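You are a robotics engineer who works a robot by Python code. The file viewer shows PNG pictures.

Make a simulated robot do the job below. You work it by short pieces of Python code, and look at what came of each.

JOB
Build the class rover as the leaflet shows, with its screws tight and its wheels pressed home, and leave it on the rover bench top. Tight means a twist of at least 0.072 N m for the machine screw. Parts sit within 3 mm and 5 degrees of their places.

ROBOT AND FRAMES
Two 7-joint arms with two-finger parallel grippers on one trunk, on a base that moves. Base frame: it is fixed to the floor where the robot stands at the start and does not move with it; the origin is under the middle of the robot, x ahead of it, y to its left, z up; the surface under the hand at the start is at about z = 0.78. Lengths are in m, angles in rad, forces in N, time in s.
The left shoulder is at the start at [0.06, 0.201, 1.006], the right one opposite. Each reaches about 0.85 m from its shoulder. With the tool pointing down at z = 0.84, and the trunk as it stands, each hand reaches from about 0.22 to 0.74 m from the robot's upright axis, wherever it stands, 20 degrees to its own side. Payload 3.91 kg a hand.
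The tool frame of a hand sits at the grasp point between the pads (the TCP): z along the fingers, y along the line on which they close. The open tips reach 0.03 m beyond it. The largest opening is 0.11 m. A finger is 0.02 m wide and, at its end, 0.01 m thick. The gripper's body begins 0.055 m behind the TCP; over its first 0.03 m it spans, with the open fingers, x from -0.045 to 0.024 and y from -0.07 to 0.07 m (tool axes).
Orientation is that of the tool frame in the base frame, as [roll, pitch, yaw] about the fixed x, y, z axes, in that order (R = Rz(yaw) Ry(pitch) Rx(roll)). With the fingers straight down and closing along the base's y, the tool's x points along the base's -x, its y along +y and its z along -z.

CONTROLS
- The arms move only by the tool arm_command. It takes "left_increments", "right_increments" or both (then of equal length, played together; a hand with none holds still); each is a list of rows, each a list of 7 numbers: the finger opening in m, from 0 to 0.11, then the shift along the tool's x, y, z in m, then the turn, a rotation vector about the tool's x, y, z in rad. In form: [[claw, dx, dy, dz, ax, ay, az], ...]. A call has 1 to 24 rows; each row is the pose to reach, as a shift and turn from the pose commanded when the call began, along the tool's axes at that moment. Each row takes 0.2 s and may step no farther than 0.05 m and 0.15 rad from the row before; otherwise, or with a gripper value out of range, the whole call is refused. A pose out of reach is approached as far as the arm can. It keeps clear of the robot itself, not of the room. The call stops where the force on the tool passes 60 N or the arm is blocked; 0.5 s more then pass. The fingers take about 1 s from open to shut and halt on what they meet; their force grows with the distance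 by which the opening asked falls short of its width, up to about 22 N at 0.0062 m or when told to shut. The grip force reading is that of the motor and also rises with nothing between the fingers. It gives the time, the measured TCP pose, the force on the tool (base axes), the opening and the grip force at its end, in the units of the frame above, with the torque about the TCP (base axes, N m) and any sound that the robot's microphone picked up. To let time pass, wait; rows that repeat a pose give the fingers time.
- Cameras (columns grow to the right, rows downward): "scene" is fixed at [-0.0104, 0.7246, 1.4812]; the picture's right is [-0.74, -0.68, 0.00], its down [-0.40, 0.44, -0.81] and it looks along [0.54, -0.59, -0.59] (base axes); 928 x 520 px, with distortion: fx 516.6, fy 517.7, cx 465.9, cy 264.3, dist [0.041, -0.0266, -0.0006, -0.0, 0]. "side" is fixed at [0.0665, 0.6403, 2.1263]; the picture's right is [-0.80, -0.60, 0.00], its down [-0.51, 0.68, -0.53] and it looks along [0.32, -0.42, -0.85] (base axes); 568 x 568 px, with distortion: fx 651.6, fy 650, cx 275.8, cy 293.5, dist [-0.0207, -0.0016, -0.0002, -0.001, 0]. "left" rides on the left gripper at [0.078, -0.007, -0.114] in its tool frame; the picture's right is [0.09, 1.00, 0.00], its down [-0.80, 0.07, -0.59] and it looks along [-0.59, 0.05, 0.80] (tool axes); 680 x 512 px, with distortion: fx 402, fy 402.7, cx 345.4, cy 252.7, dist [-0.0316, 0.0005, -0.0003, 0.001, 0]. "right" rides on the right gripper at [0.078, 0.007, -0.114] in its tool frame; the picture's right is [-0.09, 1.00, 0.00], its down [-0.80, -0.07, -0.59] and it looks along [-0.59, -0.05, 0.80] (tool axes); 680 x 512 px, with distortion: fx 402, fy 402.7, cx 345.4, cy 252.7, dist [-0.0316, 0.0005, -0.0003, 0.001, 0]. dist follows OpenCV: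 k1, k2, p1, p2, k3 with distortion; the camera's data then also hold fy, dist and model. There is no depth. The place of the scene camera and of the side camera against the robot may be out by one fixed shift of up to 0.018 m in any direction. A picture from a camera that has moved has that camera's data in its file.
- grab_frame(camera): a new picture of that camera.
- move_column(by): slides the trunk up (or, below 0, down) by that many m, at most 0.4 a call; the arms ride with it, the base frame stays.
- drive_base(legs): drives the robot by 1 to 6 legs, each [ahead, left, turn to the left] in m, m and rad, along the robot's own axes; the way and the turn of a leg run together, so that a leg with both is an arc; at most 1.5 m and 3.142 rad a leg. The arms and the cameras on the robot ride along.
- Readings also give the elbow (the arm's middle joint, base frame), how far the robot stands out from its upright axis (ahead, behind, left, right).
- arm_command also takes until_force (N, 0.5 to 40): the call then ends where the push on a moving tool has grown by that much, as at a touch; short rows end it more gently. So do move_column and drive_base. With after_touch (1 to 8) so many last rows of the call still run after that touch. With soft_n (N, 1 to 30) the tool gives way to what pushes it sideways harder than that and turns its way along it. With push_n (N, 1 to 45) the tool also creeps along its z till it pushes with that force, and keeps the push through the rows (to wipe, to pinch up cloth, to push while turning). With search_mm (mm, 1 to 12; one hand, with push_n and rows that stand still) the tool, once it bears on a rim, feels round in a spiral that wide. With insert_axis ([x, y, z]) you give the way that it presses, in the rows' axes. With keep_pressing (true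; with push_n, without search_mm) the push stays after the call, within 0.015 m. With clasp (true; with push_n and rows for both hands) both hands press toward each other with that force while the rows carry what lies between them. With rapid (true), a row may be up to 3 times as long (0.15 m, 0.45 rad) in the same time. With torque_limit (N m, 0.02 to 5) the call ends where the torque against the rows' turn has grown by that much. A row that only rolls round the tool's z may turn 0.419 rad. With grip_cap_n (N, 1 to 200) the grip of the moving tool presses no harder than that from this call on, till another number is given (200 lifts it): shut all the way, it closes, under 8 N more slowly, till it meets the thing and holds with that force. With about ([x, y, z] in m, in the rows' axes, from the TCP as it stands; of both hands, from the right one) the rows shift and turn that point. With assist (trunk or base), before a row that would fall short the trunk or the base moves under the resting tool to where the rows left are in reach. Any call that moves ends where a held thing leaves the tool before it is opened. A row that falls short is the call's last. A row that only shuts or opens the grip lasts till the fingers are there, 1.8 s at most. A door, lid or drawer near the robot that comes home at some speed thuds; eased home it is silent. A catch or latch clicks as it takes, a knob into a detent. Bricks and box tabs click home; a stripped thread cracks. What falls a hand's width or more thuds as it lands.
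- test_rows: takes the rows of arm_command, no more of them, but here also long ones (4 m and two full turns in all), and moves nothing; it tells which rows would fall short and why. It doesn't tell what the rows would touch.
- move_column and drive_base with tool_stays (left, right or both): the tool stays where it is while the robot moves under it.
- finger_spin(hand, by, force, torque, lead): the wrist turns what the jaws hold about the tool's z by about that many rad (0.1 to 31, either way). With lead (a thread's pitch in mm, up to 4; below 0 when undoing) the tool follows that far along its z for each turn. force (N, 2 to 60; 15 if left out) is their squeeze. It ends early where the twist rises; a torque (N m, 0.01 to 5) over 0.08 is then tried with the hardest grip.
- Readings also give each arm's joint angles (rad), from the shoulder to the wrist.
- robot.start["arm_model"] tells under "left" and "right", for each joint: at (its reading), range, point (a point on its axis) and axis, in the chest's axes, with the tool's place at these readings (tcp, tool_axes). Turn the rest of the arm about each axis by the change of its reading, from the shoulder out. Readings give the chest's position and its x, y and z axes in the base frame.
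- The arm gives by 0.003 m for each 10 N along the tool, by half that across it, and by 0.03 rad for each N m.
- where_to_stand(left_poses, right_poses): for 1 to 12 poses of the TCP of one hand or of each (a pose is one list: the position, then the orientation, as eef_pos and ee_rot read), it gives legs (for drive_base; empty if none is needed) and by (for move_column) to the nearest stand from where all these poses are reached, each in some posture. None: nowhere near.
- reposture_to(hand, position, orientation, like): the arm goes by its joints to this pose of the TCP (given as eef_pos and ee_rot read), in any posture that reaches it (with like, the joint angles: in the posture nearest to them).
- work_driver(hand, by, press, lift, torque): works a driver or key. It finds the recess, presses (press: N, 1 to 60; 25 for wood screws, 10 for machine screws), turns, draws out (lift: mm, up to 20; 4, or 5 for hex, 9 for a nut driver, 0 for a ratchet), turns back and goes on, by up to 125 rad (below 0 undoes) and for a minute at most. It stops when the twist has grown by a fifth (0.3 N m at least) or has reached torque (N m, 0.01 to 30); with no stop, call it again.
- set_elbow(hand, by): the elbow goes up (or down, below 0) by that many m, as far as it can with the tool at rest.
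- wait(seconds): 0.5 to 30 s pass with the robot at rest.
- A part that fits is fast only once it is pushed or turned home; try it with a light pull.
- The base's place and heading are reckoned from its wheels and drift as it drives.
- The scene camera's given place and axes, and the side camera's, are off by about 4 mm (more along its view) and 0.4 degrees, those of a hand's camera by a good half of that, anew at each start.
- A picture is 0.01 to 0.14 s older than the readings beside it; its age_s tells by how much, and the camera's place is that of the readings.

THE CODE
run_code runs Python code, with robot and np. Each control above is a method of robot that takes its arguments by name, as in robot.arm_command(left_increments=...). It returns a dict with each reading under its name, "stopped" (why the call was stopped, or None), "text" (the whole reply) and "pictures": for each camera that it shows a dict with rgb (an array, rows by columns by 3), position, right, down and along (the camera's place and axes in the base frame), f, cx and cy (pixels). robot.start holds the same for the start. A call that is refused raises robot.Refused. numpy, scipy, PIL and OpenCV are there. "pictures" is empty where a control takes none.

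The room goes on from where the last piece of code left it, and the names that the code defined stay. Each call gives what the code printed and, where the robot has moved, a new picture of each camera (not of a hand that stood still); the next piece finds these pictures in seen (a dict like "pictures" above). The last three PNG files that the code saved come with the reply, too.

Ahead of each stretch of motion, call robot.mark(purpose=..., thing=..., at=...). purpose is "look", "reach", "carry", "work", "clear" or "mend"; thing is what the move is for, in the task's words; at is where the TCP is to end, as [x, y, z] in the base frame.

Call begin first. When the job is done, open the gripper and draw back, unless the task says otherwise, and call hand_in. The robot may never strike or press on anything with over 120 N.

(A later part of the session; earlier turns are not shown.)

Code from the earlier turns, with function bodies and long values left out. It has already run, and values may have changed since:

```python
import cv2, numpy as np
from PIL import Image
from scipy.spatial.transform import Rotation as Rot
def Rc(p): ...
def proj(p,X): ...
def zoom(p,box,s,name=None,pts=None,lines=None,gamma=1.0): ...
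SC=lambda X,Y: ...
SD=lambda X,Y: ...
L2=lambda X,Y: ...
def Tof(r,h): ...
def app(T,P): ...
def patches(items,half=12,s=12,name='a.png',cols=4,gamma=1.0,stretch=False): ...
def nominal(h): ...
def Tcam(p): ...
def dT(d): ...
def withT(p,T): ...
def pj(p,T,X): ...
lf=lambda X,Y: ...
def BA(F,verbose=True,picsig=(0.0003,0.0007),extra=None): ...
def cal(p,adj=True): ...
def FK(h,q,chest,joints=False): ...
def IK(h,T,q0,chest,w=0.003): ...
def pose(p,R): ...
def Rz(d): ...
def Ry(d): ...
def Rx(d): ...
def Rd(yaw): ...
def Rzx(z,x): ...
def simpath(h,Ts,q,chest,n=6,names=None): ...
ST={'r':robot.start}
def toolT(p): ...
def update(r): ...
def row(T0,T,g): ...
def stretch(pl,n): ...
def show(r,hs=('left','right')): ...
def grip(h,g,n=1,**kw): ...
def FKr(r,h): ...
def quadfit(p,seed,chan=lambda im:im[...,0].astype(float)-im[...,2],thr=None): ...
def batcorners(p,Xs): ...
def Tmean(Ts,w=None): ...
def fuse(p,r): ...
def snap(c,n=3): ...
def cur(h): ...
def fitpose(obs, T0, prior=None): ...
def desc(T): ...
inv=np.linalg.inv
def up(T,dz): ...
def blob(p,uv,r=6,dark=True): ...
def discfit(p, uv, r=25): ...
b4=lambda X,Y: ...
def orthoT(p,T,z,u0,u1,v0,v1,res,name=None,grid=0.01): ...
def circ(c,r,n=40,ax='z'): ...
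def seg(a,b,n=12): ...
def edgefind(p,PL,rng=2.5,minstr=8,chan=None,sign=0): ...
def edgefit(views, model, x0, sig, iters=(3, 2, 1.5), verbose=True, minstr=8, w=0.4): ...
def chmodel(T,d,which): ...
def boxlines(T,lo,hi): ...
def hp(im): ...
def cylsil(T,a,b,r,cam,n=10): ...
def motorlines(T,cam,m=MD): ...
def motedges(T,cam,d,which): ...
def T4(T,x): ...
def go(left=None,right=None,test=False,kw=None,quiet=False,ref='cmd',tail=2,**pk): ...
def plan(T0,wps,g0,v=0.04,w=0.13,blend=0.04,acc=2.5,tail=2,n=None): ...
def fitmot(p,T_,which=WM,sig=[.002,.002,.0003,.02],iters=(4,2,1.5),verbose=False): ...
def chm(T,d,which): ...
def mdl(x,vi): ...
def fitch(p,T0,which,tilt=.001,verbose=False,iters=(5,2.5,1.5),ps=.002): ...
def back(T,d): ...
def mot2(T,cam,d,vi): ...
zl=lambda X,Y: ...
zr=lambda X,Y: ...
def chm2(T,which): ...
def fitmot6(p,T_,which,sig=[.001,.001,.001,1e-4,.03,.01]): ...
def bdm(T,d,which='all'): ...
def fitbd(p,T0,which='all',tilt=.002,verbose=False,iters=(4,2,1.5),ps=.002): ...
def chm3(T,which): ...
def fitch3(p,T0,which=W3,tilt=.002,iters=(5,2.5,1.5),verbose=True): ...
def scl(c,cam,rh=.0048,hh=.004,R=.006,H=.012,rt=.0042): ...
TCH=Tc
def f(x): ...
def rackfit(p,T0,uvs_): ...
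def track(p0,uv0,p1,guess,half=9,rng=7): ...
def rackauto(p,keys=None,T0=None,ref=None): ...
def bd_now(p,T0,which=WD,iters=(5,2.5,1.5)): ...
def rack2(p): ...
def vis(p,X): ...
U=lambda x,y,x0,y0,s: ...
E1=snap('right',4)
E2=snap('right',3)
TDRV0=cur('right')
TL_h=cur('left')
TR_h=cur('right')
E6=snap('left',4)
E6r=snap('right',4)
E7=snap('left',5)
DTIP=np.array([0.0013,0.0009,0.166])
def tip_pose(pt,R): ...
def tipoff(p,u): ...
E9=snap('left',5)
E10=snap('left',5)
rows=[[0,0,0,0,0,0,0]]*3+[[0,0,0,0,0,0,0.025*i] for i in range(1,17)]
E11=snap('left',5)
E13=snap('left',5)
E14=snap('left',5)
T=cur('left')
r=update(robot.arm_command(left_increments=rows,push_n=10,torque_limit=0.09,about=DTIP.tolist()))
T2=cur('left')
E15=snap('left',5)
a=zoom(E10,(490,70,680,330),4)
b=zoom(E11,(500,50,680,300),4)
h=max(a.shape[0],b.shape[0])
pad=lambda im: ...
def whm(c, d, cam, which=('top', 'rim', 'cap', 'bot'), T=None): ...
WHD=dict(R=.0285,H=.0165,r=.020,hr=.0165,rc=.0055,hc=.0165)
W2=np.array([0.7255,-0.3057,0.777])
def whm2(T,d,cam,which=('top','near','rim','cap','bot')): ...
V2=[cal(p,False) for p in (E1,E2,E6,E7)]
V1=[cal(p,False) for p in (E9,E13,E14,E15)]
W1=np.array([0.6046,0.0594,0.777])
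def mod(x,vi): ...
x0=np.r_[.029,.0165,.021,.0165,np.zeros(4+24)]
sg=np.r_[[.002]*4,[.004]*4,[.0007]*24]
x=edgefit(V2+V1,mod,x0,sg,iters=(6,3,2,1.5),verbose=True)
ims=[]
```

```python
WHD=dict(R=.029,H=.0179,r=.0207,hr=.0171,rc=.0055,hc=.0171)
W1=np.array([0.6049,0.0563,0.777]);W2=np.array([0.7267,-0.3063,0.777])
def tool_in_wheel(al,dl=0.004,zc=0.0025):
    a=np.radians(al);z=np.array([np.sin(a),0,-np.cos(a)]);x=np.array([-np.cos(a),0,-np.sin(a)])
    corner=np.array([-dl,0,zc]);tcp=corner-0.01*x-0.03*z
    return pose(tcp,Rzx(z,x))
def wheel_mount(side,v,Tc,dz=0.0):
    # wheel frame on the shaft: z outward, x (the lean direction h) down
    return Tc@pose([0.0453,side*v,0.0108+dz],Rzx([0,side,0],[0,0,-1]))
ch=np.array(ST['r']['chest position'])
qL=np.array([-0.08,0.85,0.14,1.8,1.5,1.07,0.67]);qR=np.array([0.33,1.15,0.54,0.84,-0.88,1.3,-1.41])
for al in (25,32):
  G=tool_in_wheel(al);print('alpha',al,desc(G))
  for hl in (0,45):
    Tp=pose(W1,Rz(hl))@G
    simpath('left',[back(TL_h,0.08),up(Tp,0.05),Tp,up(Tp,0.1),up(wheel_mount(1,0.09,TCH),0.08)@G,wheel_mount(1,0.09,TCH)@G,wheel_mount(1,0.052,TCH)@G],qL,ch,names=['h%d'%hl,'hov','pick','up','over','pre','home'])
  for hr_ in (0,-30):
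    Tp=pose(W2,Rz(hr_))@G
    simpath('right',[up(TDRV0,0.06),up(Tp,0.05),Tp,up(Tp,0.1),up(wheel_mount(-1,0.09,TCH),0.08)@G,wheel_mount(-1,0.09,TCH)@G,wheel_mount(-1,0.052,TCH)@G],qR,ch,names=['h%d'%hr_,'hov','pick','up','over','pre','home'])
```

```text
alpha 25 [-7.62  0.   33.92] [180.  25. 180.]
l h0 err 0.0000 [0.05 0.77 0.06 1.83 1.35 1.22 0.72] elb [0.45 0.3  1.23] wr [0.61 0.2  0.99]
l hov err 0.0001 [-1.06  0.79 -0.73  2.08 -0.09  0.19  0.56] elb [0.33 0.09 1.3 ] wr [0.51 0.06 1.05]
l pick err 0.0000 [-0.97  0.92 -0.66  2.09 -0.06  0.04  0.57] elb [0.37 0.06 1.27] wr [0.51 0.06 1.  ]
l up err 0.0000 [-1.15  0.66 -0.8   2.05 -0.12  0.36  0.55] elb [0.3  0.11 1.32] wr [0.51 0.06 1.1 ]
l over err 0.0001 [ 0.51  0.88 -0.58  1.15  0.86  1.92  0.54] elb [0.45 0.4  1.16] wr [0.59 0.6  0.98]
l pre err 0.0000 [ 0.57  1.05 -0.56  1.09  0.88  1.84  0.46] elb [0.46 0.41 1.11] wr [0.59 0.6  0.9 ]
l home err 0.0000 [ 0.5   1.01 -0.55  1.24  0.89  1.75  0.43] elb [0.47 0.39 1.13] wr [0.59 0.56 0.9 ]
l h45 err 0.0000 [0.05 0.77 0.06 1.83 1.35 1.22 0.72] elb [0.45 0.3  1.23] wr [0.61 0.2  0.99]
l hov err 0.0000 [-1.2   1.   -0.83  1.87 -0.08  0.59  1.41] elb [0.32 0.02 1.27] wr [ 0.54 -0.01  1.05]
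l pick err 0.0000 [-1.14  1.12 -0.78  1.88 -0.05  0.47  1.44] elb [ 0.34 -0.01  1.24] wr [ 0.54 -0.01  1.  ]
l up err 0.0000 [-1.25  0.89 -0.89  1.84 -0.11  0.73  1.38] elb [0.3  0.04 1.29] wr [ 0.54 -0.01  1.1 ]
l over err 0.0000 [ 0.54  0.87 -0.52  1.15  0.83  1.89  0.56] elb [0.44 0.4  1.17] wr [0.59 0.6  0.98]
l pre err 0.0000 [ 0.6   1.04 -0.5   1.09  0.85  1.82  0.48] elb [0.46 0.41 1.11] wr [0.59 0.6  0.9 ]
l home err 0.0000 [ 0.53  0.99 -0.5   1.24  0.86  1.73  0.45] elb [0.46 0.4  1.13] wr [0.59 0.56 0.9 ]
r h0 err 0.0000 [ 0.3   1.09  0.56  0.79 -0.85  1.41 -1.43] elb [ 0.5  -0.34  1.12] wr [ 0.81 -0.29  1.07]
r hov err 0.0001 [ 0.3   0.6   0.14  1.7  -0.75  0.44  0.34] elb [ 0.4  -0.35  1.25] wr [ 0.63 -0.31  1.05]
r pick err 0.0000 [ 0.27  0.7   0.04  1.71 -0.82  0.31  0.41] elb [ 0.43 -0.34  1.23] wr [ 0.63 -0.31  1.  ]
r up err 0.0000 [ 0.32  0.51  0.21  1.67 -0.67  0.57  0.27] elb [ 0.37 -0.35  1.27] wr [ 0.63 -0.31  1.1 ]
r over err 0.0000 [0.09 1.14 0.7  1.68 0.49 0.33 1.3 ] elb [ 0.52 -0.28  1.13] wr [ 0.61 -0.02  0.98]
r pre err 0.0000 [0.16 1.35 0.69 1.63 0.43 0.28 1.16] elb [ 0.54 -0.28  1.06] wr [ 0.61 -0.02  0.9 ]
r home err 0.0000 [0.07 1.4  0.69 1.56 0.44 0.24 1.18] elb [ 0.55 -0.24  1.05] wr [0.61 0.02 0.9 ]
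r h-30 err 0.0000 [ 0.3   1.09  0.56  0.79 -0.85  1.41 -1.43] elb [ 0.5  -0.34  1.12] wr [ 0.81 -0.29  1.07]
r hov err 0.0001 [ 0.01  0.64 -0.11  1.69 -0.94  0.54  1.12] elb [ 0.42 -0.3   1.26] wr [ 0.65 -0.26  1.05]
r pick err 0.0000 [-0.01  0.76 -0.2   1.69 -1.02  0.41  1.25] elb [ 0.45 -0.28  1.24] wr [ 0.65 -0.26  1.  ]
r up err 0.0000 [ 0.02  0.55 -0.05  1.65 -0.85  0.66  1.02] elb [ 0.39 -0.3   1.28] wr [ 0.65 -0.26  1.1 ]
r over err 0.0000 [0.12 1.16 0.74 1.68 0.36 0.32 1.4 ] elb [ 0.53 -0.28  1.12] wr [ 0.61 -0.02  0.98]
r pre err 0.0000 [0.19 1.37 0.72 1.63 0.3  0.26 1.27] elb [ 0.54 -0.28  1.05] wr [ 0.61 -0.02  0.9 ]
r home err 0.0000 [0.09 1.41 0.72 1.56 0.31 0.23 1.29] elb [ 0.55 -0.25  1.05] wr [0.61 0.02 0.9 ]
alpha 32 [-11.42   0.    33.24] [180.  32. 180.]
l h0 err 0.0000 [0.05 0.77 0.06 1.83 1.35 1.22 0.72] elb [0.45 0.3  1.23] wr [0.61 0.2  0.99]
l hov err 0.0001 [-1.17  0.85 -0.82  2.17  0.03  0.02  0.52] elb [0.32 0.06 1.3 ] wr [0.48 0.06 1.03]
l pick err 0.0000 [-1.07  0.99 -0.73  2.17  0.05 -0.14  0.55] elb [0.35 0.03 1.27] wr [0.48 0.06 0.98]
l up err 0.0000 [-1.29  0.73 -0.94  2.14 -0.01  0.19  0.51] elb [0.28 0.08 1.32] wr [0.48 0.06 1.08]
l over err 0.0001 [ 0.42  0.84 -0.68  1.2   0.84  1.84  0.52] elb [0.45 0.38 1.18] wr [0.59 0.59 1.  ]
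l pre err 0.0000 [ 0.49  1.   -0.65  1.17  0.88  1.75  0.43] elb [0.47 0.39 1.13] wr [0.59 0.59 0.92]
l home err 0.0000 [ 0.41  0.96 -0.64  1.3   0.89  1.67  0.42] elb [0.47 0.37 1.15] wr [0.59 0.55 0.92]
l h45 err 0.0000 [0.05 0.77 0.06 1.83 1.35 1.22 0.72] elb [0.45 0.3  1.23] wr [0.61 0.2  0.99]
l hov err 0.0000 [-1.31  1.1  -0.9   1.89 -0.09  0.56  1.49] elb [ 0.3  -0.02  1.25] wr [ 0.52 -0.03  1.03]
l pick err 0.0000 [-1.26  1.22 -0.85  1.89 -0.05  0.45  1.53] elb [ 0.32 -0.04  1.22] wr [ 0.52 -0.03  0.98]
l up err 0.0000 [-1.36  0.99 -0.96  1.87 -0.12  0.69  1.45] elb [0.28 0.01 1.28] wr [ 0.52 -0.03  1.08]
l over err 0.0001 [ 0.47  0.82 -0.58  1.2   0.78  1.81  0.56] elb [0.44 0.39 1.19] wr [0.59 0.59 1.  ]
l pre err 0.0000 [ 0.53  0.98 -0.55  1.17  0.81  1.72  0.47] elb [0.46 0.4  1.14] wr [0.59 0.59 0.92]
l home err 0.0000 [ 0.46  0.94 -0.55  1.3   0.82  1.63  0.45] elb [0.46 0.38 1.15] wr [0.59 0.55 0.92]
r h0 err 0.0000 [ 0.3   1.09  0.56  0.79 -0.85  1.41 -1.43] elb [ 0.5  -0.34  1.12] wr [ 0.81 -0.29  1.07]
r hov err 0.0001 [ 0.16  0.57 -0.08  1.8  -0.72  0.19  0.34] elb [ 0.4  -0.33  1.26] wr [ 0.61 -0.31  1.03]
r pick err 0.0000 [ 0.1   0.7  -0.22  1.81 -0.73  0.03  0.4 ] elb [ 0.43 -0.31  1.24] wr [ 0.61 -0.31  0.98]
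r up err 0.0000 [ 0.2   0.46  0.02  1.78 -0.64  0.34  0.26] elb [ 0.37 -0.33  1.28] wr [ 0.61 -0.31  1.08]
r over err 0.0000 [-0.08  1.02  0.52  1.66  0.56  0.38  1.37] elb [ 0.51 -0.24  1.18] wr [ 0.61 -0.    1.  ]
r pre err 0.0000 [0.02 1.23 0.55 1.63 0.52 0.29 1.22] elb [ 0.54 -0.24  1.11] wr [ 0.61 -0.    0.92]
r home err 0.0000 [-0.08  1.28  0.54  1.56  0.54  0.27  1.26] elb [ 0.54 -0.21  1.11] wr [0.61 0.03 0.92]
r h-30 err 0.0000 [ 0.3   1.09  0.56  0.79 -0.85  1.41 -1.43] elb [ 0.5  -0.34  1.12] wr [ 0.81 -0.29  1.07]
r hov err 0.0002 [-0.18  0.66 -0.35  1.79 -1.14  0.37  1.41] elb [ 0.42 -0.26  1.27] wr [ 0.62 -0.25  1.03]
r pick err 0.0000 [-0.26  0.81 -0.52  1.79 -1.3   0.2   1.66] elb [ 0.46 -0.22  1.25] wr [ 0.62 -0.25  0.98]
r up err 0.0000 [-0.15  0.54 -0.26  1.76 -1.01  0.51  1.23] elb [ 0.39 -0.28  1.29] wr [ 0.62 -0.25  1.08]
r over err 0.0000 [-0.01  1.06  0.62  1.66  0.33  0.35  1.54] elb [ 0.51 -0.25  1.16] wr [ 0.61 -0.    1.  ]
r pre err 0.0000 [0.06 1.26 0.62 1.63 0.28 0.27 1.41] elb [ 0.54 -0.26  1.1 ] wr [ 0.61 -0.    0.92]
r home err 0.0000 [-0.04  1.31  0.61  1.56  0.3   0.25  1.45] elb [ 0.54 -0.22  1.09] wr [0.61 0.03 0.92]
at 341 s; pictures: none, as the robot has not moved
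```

```python
def leaf_clear(X):
    X=np.atleast_2d(X);p0=np.array([0.69,0,0.777]);n=np.array([-(1.05-.777),0,0.15]);n/=np.linalg.norm(n)
    d=(X-p0)@n;ins=(X[:,1]>-0.04)&(X[:,1]<0.43)&(X[:,2]<1.08)
    return np.where(ins,d,1.0)
BODY=np.array([[x,y,z] for x in(-.045,.024) for y in(-.07,.07) for z in(-.055,-.12)]+[[.10,y,z] for y in(-.025,.025) for z in(-.10,-.14)]+[[x,y,.03] for x in(-.01,.01) for y in(-.05,.05)])
T=cur('left')
WP=[(up(T,0.02),0.0),(up(T,0.045),0.0),(back(TL_h,0.17),0.0),(TL_h,0.0)]
PL=go(left=WP,test=True)['left']
for Tq,g in PL: 
    tp=app(Tq,DTIP);print(np.round(Tq[:3,3],3),np.round(tp,3),round(float(leaf_clear(np.vstack([app(Tq,BODY),tp])).min()),3))
print(desc(cur('right')),desc(TR_h))
```

```text
28 every row is in reach
[0.564 0.292 0.996] [0.564 0.29  0.83 ] 0.136
[0.564 0.291 1.017] [0.563 0.288 0.851] 0.146
[0.566 0.284 1.03 ] [0.557 0.277 0.864] 0.158
[0.568 0.273 1.029] [0.547 0.257 0.865] 0.167
[0.571 0.262 1.026] [0.538 0.235 0.866] 0.176
[0.574 0.251 1.023] [0.53  0.213 0.868] 0.18
[0.577 0.239 1.021] [0.524 0.19  0.871] 0.177
[0.579 0.228 1.018] [0.519 0.166 0.876] 0.173
[0.582 0.217 1.015] [0.516 0.143 0.882] 0.161
[0.585 0.205 1.013] [0.515 0.12  0.889] 0.149
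[0.588 0.194 1.01 ] [0.515 0.096 0.897] 0.138
[0.59  0.183 1.008] [0.517 0.074 0.906] 0.123
[0.593 0.171 1.005] [0.522 0.052 0.915] 0.112
[0.596 0.16  1.002] [0.528 0.03  0.924] 0.102
[0.599 0.149 1.   ] [0.536 0.01  0.934] 0.094
[0.601 0.137 0.997] [ 0.546 -0.009  0.943] 0.088
[0.604 0.126 0.994] [ 0.557 -0.027  0.952] 0.084
[0.607 0.115 0.992] [ 0.57  -0.044  0.961] 0.082
[0.61  0.103 0.989] [ 0.584 -0.059  0.969] 0.081
[0.612 0.092 0.986] [ 0.599 -0.073  0.976] 0.083
[0.615 0.074 0.984] [ 0.612 -0.092  0.981] 0.084
[0.616 0.042 0.983] [ 0.617 -0.124  0.982] 0.084
[0.616 0.003 0.982] [ 0.617 -0.163  0.981] 0.083
[ 0.616 -0.037  0.982] [ 0.617 -0.203  0.98 ] 0.083
[ 0.617 -0.067  0.981] [ 0.618 -0.233  0.98 ] 0.082
[ 0.617 -0.083  0.981] [ 0.618 -0.249  0.98 ] 0.082
[ 0.617 -0.089  0.981] [ 0.618 -0.255  0.98 ] 0.082
[ 0.617 -0.09   0.981] [ 0.618 -0.256  0.98 ] 0.082
[ 618.21 -136.    998.78] [-179.96   -2.97  -90.05] [ 618.12 -136.92  998.07] [179.73  -2.53 -90.05]
at 341 s; pictures: scene, side
```

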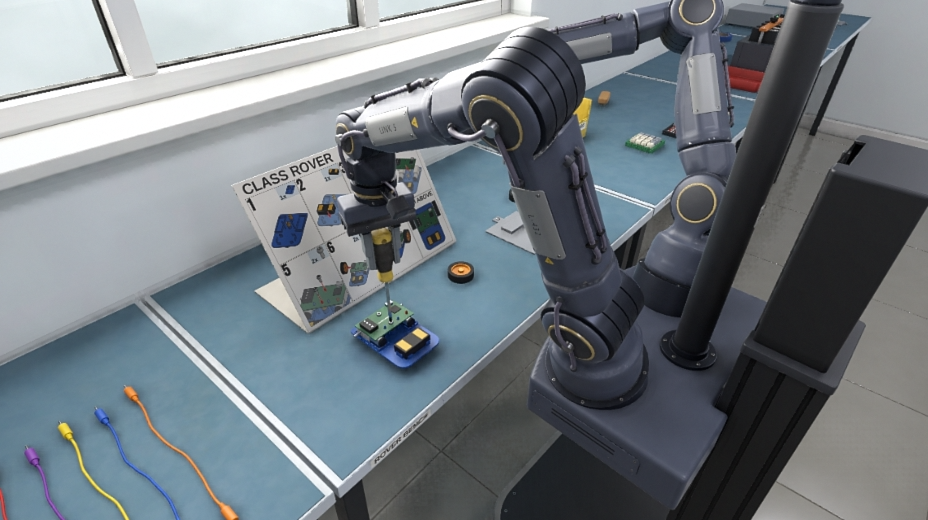

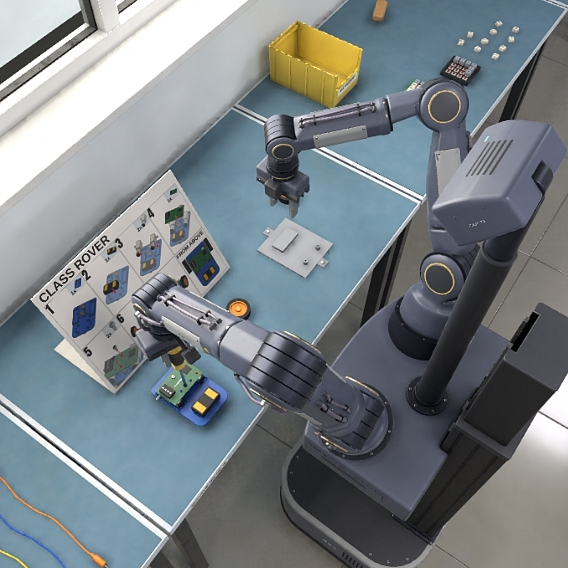

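```python
def steps(T0,PL):
    Ts=[T0]+[a for a,_ in PL]
    return max(np.linalg.norm(b[:3,3]-a[:3,3]) for a,b in zip(Ts,Ts[1:])),max(Rot.from_matrix(b[:3,:3]@a[:3,:3].T).magnitude() for a,b in zip(Ts,Ts[1:]))
T=cur('left')
WP=[(up(T,0.035),0.0),(back(TL_h,0.16),0.0),(back(TL_h,0.001),0.0)]
PL=plan(T,WP,0.0,v=0.046,w=0.146,tail=1.5,blend=0.025);print(len(PL),steps(T,PL),[np.round(app(a,DTIP),3).tolist() for a,_ in PL[:5]])
robot.mark(purpose='carry',thing='screwdriver back to the right hand',at=TL_h[:3,3].tolist())
r=go(left=WP,v=0.046,w=0.146,blend=0.025)
E16=snap('left',3);E16r=snap('right',3)
Image.fromarray(np.hstack([E16r['rgb'],E6r['rgb']])).save('a.png')
```

```text
25 (np.float64(0.045113617415896146), 0.1431866989265848) [[0.564, 0.29, 0.831], [0.562, 0.286, 0.851], [0.553, 0.267, 0.856], [0.542, 0.243, 0.856], [0.533, 0.218, 0.859]]
t 347.6 stopped: None
  left [0.6172, -0.09, 0.9828] [1.723, -1.43, -0.142] F [-0.4, 0.4, -1.6] M [0.05, 0.04, 0.0] w 0.0317 22.2 q [-0.04, 0.85, 0.2, 1.8, 1.46, 1.03, 0.69]
   > left joints allow a turn about the tool's z of: [3.665, -2.269]
  err mm [ 0.54 -1.43  1.65] deg [ 0.34  0.06 -0.14] fk [-1.77 -2.23  2.79]
at 348 s; pictures: scene, left, side, a.png
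```

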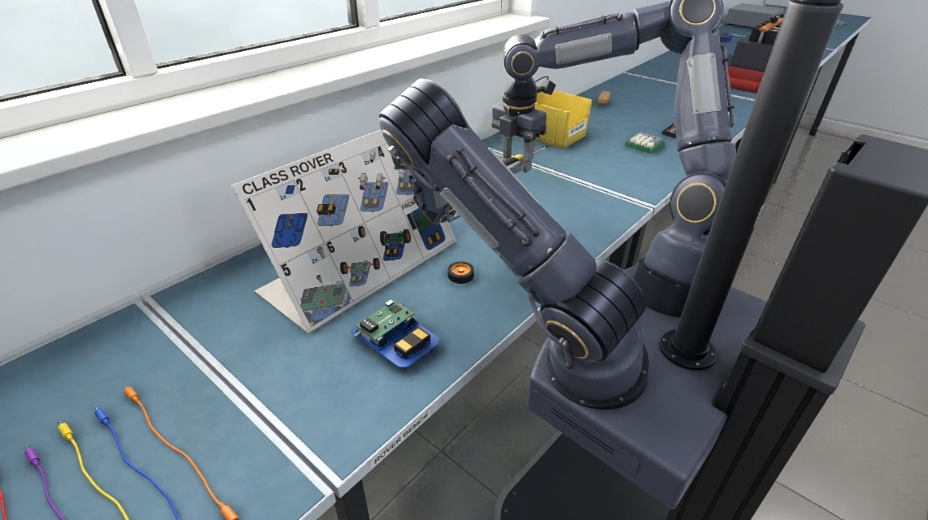

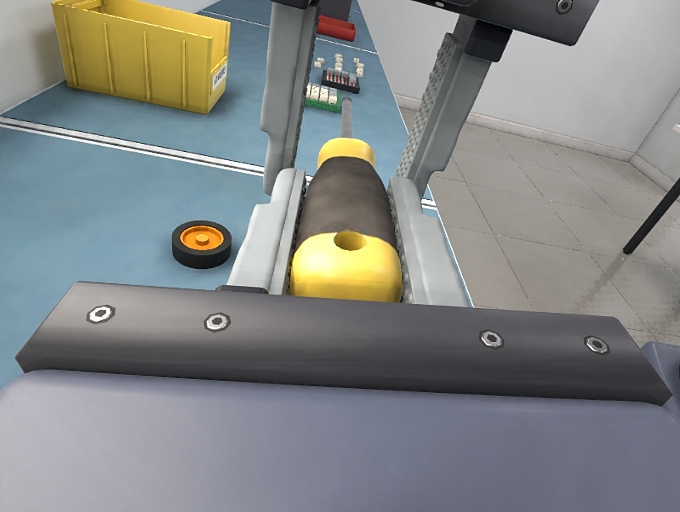

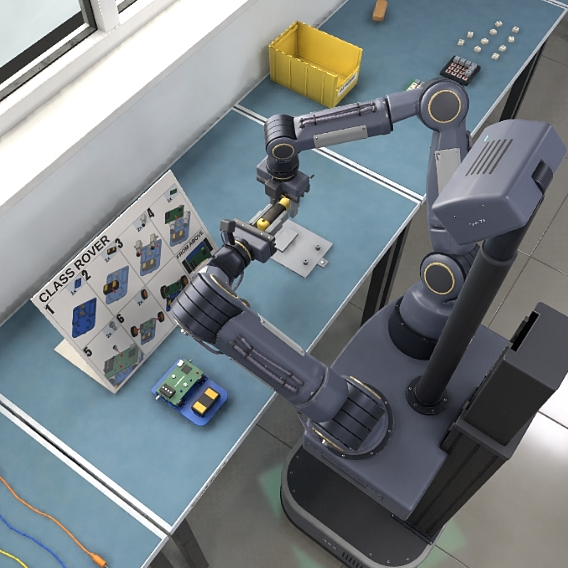

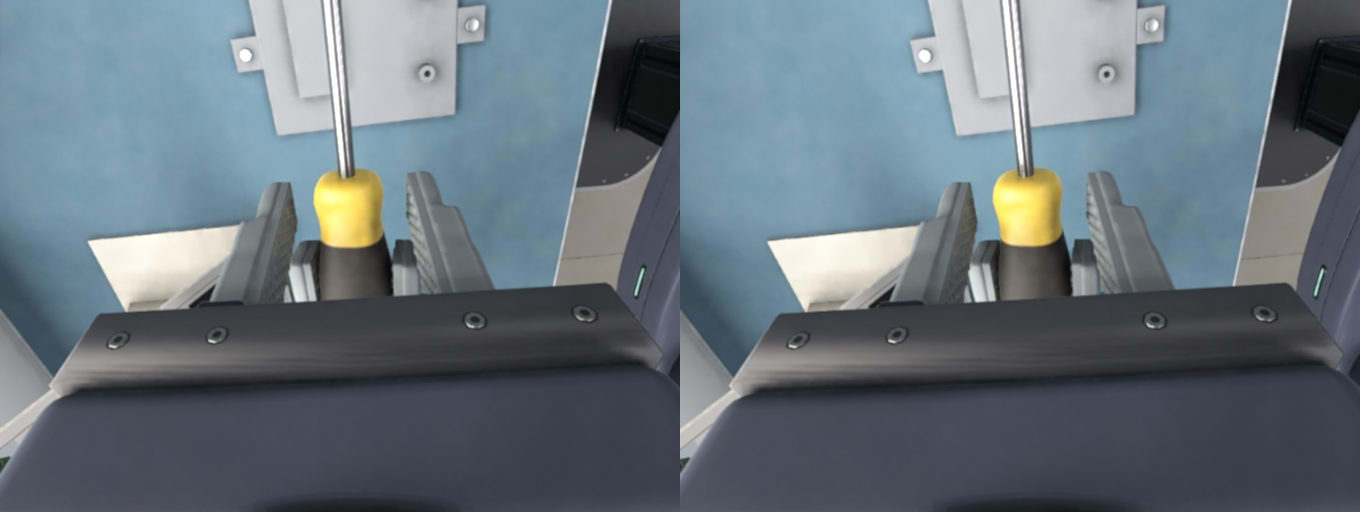

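```python
robot.mark(purpose='reach',thing='screwdriver',at=cur('right')[:3,3].tolist())
r=grip('right',0.0)
assert 0.024<r['right_grip_width']<0.030
robot.mark(purpose='clear',thing='screwdriver',at=cur('left')[:3,3].tolist())
r=grip('left',0.048)
AL=30;GW=tool_in_wheel(AL)
TP1=pose(W1,Rz(15))@GW; TP2=pose(W2,Rz(0))@GW
TL=cur('left');TR=cur('right')
WL=[(back(TL,0.06),0.056),(up(TP1,0.12),0.074),(up(TP1,0.035),0.074)]
WR=[(pose(TR[:3,3]+[0,-0.045,0],TR[:3,:3]),0.0),(up(TDRV0,0.07),0.0),(up(TDRV0,0.004),0.0)]
PL=go(left=WL,right=WR,test=True,w=0.14)
rear0=app(inv(TR),app(TL,[0,0,-0.04]))
for (a,_),(b,_) in zip(PL['left'],PL['right']):
    print(np.round(a[:3,3],3),np.round(b[:3,3],3),'rear end in left tool',np.round(app(inv(a),app(b,rear0)),3),round(float(leaf_clear(app(a,BODY)).min()),3),round(app(a,BODY)[:,2].min(),3))
```

```text
t 349.0 stopped: None
  right [0.6177, -0.136, 0.9984] [3.139, -0.05, -1.57] F [0.9, -0.8, 1.6] M [0.02, 0.01, 0.05] w 0.0263 22.5 q [0.16, 0.53, 0.7, 1.61, -0.69, 1.39, -0.84]
   > right joints allow a turn about the tool's z of: [4.189, -2.443]
t 349.7 stopped: None
  left [0.6159, -0.0897, 0.9825] [1.689, -1.436, -0.107] F [0.1, -0.5, -0.2] M [-0.02, 0.03, -0.01] w 0.0476 0.1 q [-0.03, 0.85, 0.2, 1.8, 1.46, 1.03, 0.68]
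   > left joints allow a turn about the tool's z of: [3.665, -2.269]
25 every row is in reach
[ 0.616 -0.083  0.982] [ 0.618 -0.14   0.998] rear end in left tool [ 0.     0.    -0.029] 0.083 0.929
[ 0.616 -0.059  0.982] [ 0.618 -0.15   0.998] rear end in left tool [0.    0.    0.005] 0.083 0.929
[ 0.615 -0.035  0.981] [ 0.619 -0.166  0.997] rear end in left tool [ 0.003 -0.002  0.044] 0.083 0.932
[ 0.614 -0.025  0.979] [ 0.626 -0.177  0.993] rear end in left tool [ 0.008 -0.013  0.065] 0.082 0.939
[ 0.613 -0.02   0.976] [ 0.634 -0.188  0.987] rear end in left tool [ 0.015 -0.027  0.079] 0.082 0.943
[ 0.612 -0.015  0.973] [ 0.645 -0.197  0.981] rear end in left tool [ 0.02  -0.045  0.088] 0.084 0.942
[ 0.611 -0.01   0.97 ] [ 0.658 -0.204  0.973] rear end in left tool [ 0.022 -0.065  0.095] 0.086 0.94
[ 0.61  -0.005  0.967] [ 0.671 -0.211  0.964] rear end in left tool [ 0.023 -0.086  0.101] 0.089 0.932
[ 0.608 -0.     0.964] [ 0.684 -0.219  0.956] rear end in left tool [ 0.022 -0.108  0.105] 0.093 0.925
[0.607 0.004 0.961] [ 0.697 -0.226  0.948] rear end in left tool [ 0.02  -0.129  0.109] 0.098 0.919
[0.606 0.009 0.958] [ 0.711 -0.233  0.94 ] rear end in left tool [ 0.017 -0.151  0.112] 0.104 0.914
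[0.605 0.014 0.955] [ 0.724 -0.24   0.932] rear end in left tool [ 0.011 -0.172  0.114] 0.11 0.909
[0.604 0.019 0.952] [ 0.737 -0.248  0.924] rear end in left tool [ 0.004 -0.193  0.116] 0.116 0.906
[0.602 0.024 0.949] [ 0.75  -0.255  0.916] rear end in left tool [-0.005 -0.214  0.118] 0.117 0.904
[0.601 0.029 0.946] [ 0.763 -0.262  0.908] rear end in left tool [-0.016 -0.233  0.12 ] 0.117 0.902
[0.6   0.033 0.943] [ 0.776 -0.269  0.9  ] rear end in left tool [-0.029 -0.252  0.123] 0.117 0.901
[0.599 0.038 0.94 ] [ 0.788 -0.276  0.891] rear end in left tool [-0.042 -0.268  0.126] 0.117 0.899
[0.598 0.043 0.937] [ 0.797 -0.281  0.88 ] rear end in left tool [-0.054 -0.281  0.131] 0.117 0.898
[0.596 0.048 0.934] [ 0.803 -0.284  0.867] rear end in left tool [-0.064 -0.29   0.138] 0.116 0.898
[0.595 0.052 0.925] [ 0.807 -0.286  0.853] rear end in left tool [-0.072 -0.297  0.141] 0.113 0.892
[0.595 0.054 0.898] [ 0.808 -0.287  0.836] rear end in left tool [-0.082 -0.299  0.131] 0.1 0.867
[0.595 0.054 0.868] [ 0.808 -0.287  0.823] rear end in left tool [-0.09  -0.299  0.116] 0.085 0.837
[0.595 0.054 0.852] [ 0.808 -0.287  0.817] rear end in left tool [-0.095 -0.299  0.108] 0.078 0.821
[0.595 0.054 0.846] [ 0.808 -0.287  0.814] rear end in left tool [-0.096 -0.299  0.106] 0.075 0.815
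[0.595 0.054 0.845] [ 0.808 -0.287  0.814] rear end in left tool [-0.096 -0.299  0.105] 0.075 0.815
at 350 s; pictures: scene, right, left, side
```

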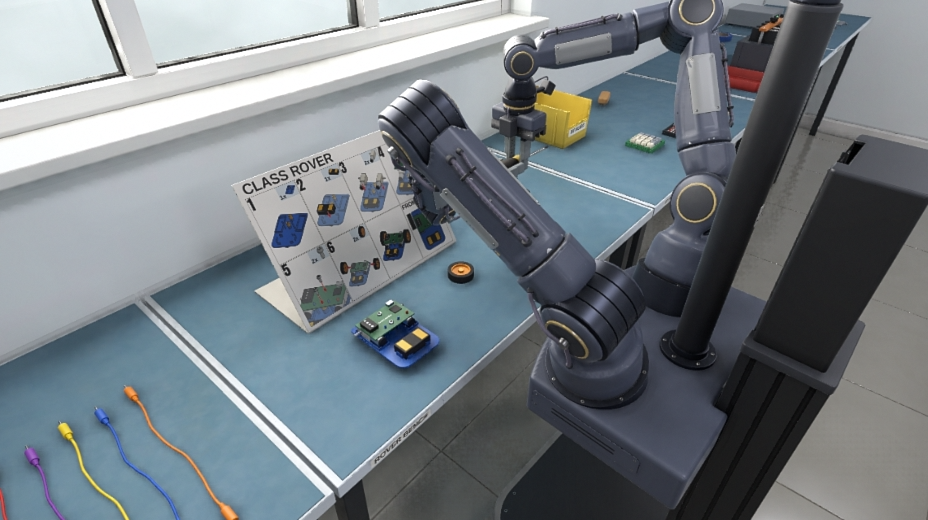

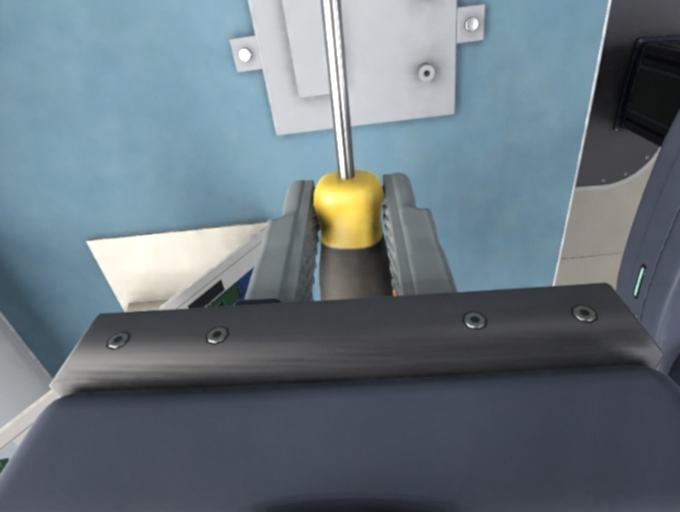

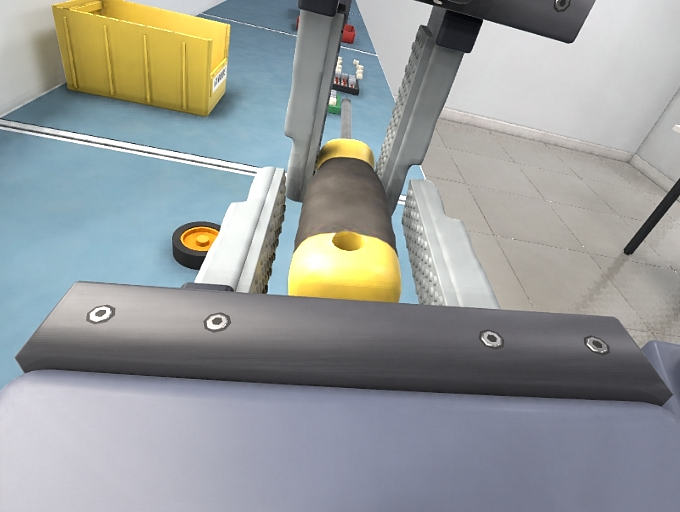

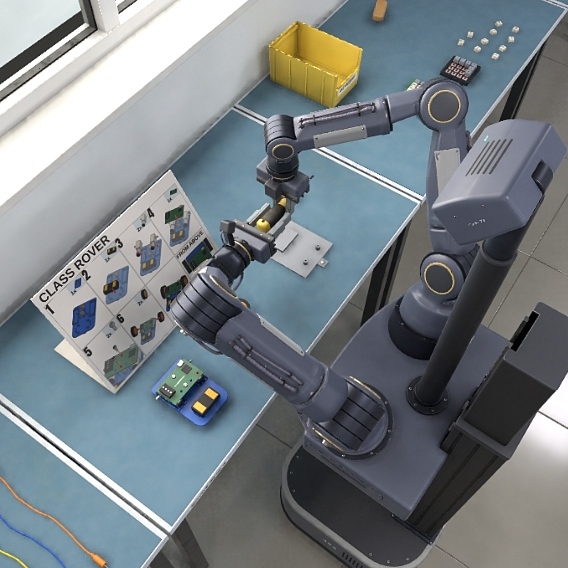

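```python
robot.mark(purpose='carry',thing='screwdriver back to its place on the bench',at=TDRV0[:3,3].tolist())
WL=[(back(TL,0.06),0.056),(up(TP1,0.10),0.074),(up(TP1,0.03),0.074)]
print(len(plan(TL,WL,0.048,v=0.044,w=0.146,tail=1.5)))
r=go(left=WL,right=WR,v=0.044,w=0.146)
F1=snap('left',5);F1r=snap('right',4)
```

```text
24
t 355.0 stopped: None
  left [0.5932, 0.0554, 0.838] [-3.139, 0.519, -2.873] F [0.6, 0.5, -0.3] M [0.01, 0.0, 0.0] w 0.0735 0.1 q [-1.18, 0.94, -0.78, 2.1, -0.5, 0.16, 1.35]
  right [0.8088, -0.2872, 0.815] [3.14, -0.005, -1.547] F [0.7, -0.1, 0.1] M [-0.03, 0.05, -0.02] w 0.0263 22.6 q [0.32, 1.14, 0.52, 0.84, -0.86, 1.31, -1.41]
   > left joints allow a turn about the tool's z of: [5.061, -3.316]
   > right joints allow a turn about the tool's z of: [4.712, -1.571]
  err mm [-1.31  1.2  -1.64] deg [-0.13  0.14  0.39] fk [-1.55  1.65 -0.31]
  err mm [0.97 0.33 1.19] deg [-0.2  -0.03  0.01] fk [ 0.4  -0.62  3.46]
at 355 s; pictures: scene, right, left, side
```

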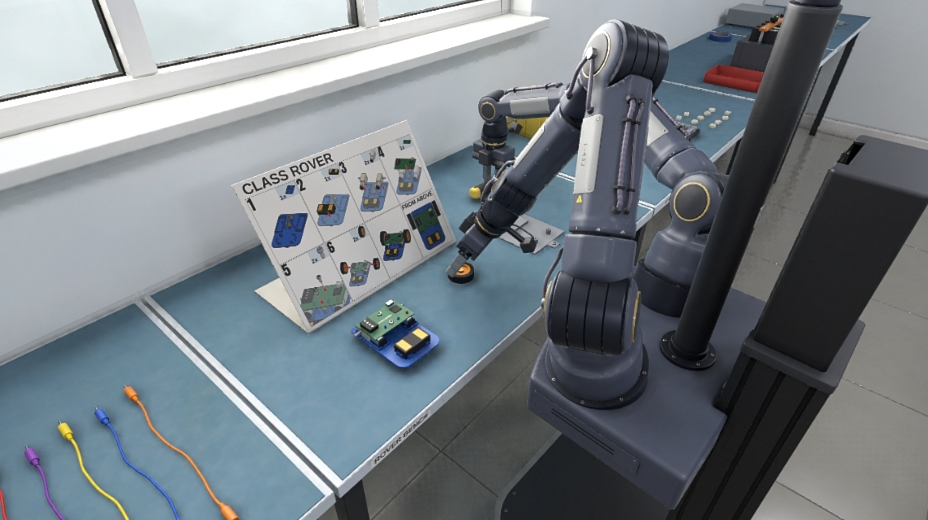

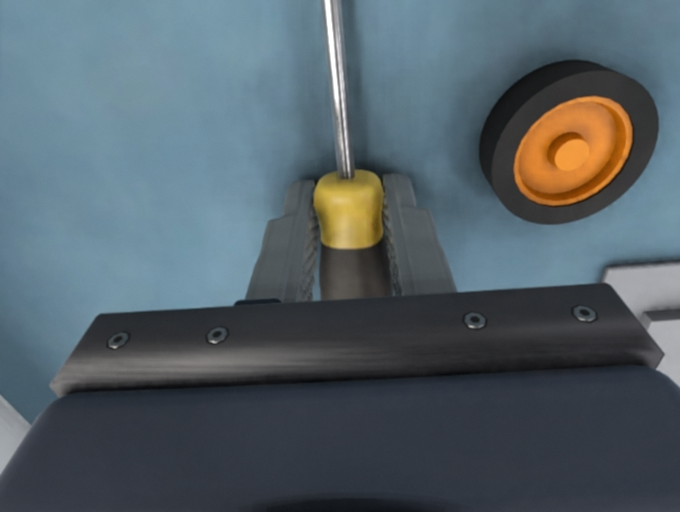

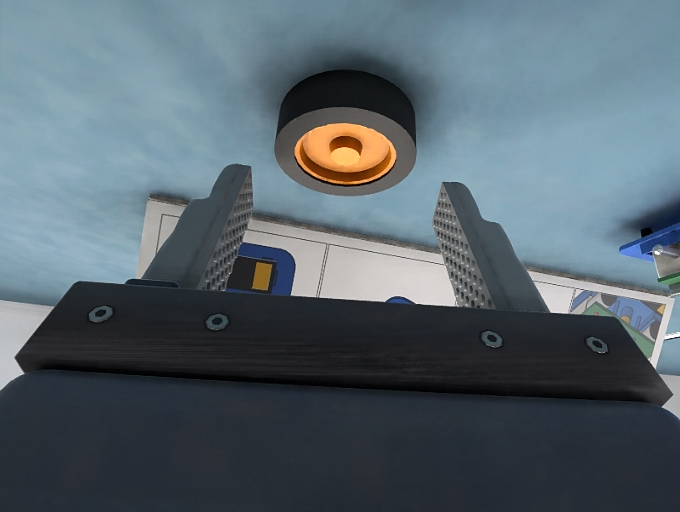

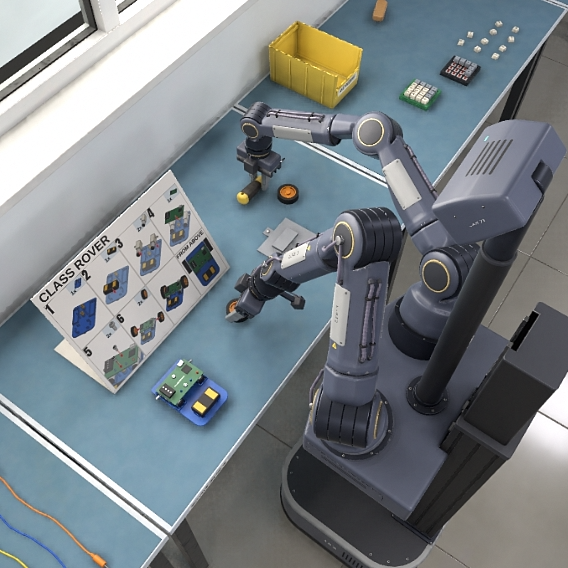

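```python
def fitwheel(p,T0,which=('top','near','rim','bot'),sp=.004,tilt=.001,iters=(8,4,2,1.5),verbose=True):
    q=cal(p,False)
    x=edgefit([q],lambda x,vi:whm2(T0@dT(np.r_[x,0]),WHD,q['position'],which),np.zeros(5),[sp]*3+[tilt]*2,iters=iters,verbose=verbose)
    return T0@dT(np.r_[x,0])
Tw1=fitwheel(F1,pose(W1,Rz(15)));print(desc(Tw1))
T=cur('right');Tt=pose([0.8080,-0.2868,0.8078],TDRV0[:3,:3])
robot.mark(purpose='carry',thing='screwdriver back to its place on the bench',at=Tt[:3,3].tolist())
r=go(right=[(Tt,0.0)],v=0.002,kw=dict(until_force=2.5))
if r['right_eef_pos'][2]<0.8115:
    robot.mark(purpose='clear',thing='screwdriver',at=Tt[:3,3].tolist())
    r=grip('right',0.042)
F2r=snap('right',4)
q=cal(F1,False);zoom(q,(260,55,430,210),5,'a.png',lines=whm2(Tw1,WHD,q['position']),gamma=.6)
```

```text
res [(0, 0, 30, 0.13, 0.1), (0, 1, 16, 0.05, 0.13), (0, 2, 40, -0.57, 0.42), (0, 3, 20, 0.1, 0.11)]
sd [0.15 0.04 0.12 0.96 1.85]
[606.09  56.9  778.41] [-0.02  0.18 15.  ]
t 357.0 stopped: stopped in row 8 (right hand): the force on the tool changed by as much as was asked; the commanded pose now lies on the row's line, as far along as the tool got
  right [0.8077, -0.287, 0.8109] [-3.138, 0.003, -1.545] F [0.0, 0.7, 0.6] M [0.0, 0.0, 0.0] w 0.0263 22.0 q [0.32, 1.14, 0.52, 0.84, -0.86, 1.29, -1.41]
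   > right joints allow a turn about the tool's z of: [4.712, -1.571]
   > stopped in row 8 (right hand): the force on the tool changed by as much as was asked; the commanded pose now lies on the row's line, as far along as the tool got
  err mm [-0.35 -0.93  2.27] deg [ 0.15 -0.28  0.14] fk [-0.32 -0.4   3.98]
t 357.8 stopped: None
  right [0.8082, -0.2872, 0.8109] [-3.14, 0.003, -1.545] F [0.5, 0.2, 0.7] M [-0.02, -0.03, 0.0] w 0.0425 0.1 q [0.32, 1.15, 0.52, 0.84, -0.86, 1.29, -1.42]
   > right joints allow a turn about the tool's z of: [4.712, -1.571]
at 358 s; pictures: scene, right, side, a.png
```

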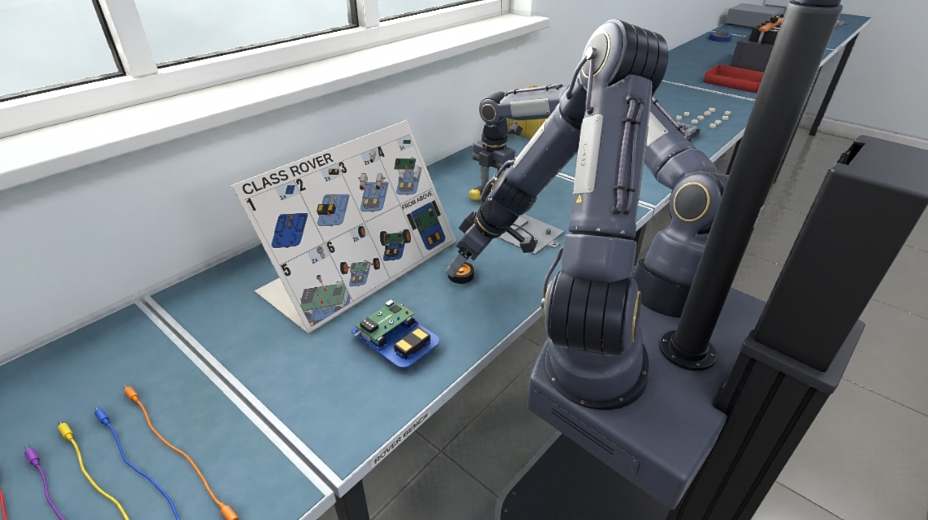

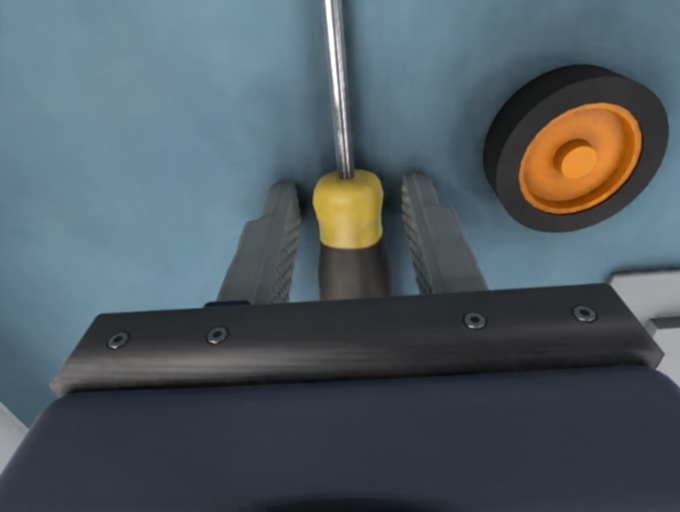

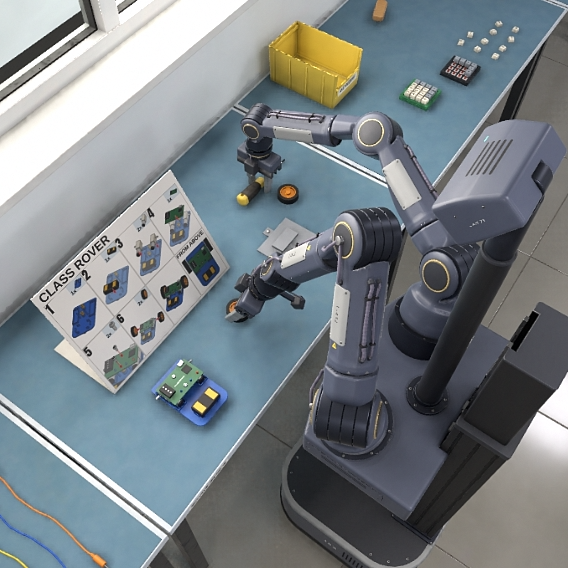

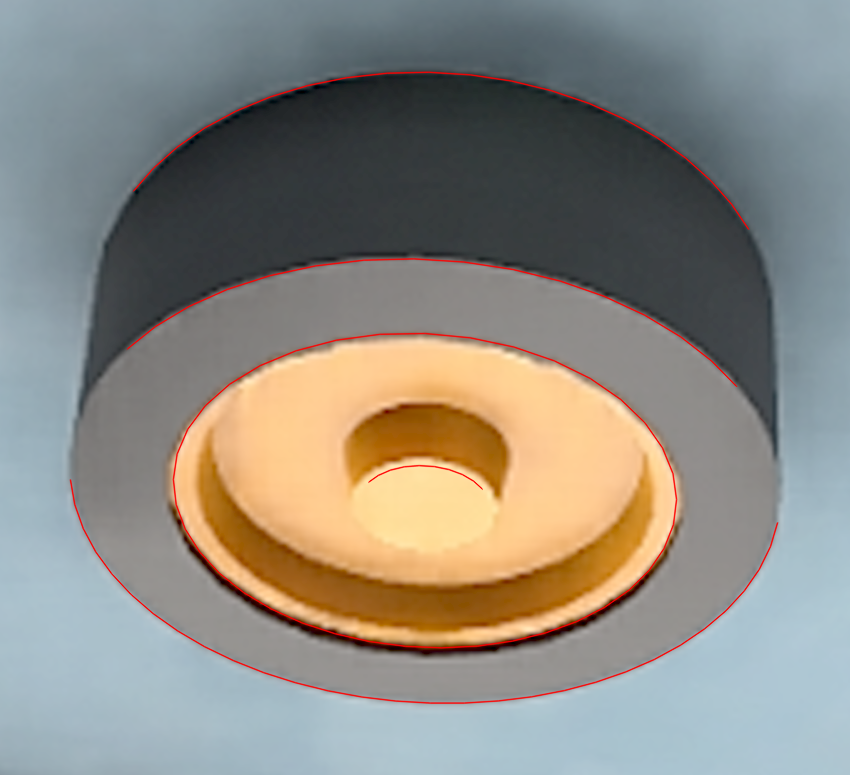

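```python
TP1=pose(Tw1[:3,3],Rz(15))@GW
robot.mark(purpose='reach',thing='the two wheels',at=TP1[:3,3].tolist())
T=cur('right')
r=go(left=[(TP1,0.070)],right=[(up(T,0.055),0.05),(up(TP2,0.06),0.074),(up(TP2,0.03),0.074)],w=0.14)
F3=snap('left',5);F3r=snap('right',5)
Tw1=fitwheel(F3,Tw1);Tw2=fitwheel(F3r,pose(W2,Rz(0)));print(desc(Tw1),desc(Tw2))
print('left tool in wheel',desc(inv(Tw1)@F3['T']),'want',desc(GW))
```

```text
t 361.7 stopped: None
  left [0.5969, 0.055, 0.8128] [-3.14, 0.522, -2.882] F [0.6, 0.7, -0.5] M [-0.04, 0.03, 0.03] w 0.0705 0.0 q [-1.16, 1.03, -0.78, 2.09, -0.48, 0.07, 1.37]
  right [0.718, -0.3064, 0.8403] [-3.137, 0.525, 3.141] F [0.1, -0.3, -0.6] M [0.0, -0.03, -0.02] w 0.0743 0.1 q [0.21, 0.6, -0.03, 1.79, -0.84, 0.22, 0.45]
   > left joints allow a turn about the tool's z of: [5.236, -3.316]
   > right joints allow a turn about the tool's z of: [4.363, -3.84]
  err mm [0.46 0.38 1.15] deg [-0.1   0.06 -0.07] fk [-1.    1.89  0.78]
  err mm [ 0.45 -0.25 -0.71] deg [-0.18 -0.06 -0.14] fk [-0.47  1.41  0.98]
res [(0, 0, 30, 0.22, 0.13), (0, 1, 16, 0.04, 0.16), (0, 2, 33, -0.63, 0.41), (0, 3, 20, 0.05, 0.12)]
sd [0.12 0.04 0.08 0.88 0.87]
res [(0, 0, 30, 0.1, 0.08), (0, 1, 16, 0.21, 0.1), (0, 2, 40, -0.39, 0.49), (0, 3, 20, -0.04, 0.07)]
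sd [0.13 0.04 0.11 0.93 1.04]
[606.82  56.98 779.75] [-0.01  0.19 15.  ] [ 729.06 -307.38  777.82] [-0.01  0.03 -0.  ]
left tool in wheel [-10.63   0.36  33.26] [-179.92   30.1   179.97] want [-10.34   0.    33.48] [180.  30. 180.]
at 362 s; pictures: scene, right, left, side
```

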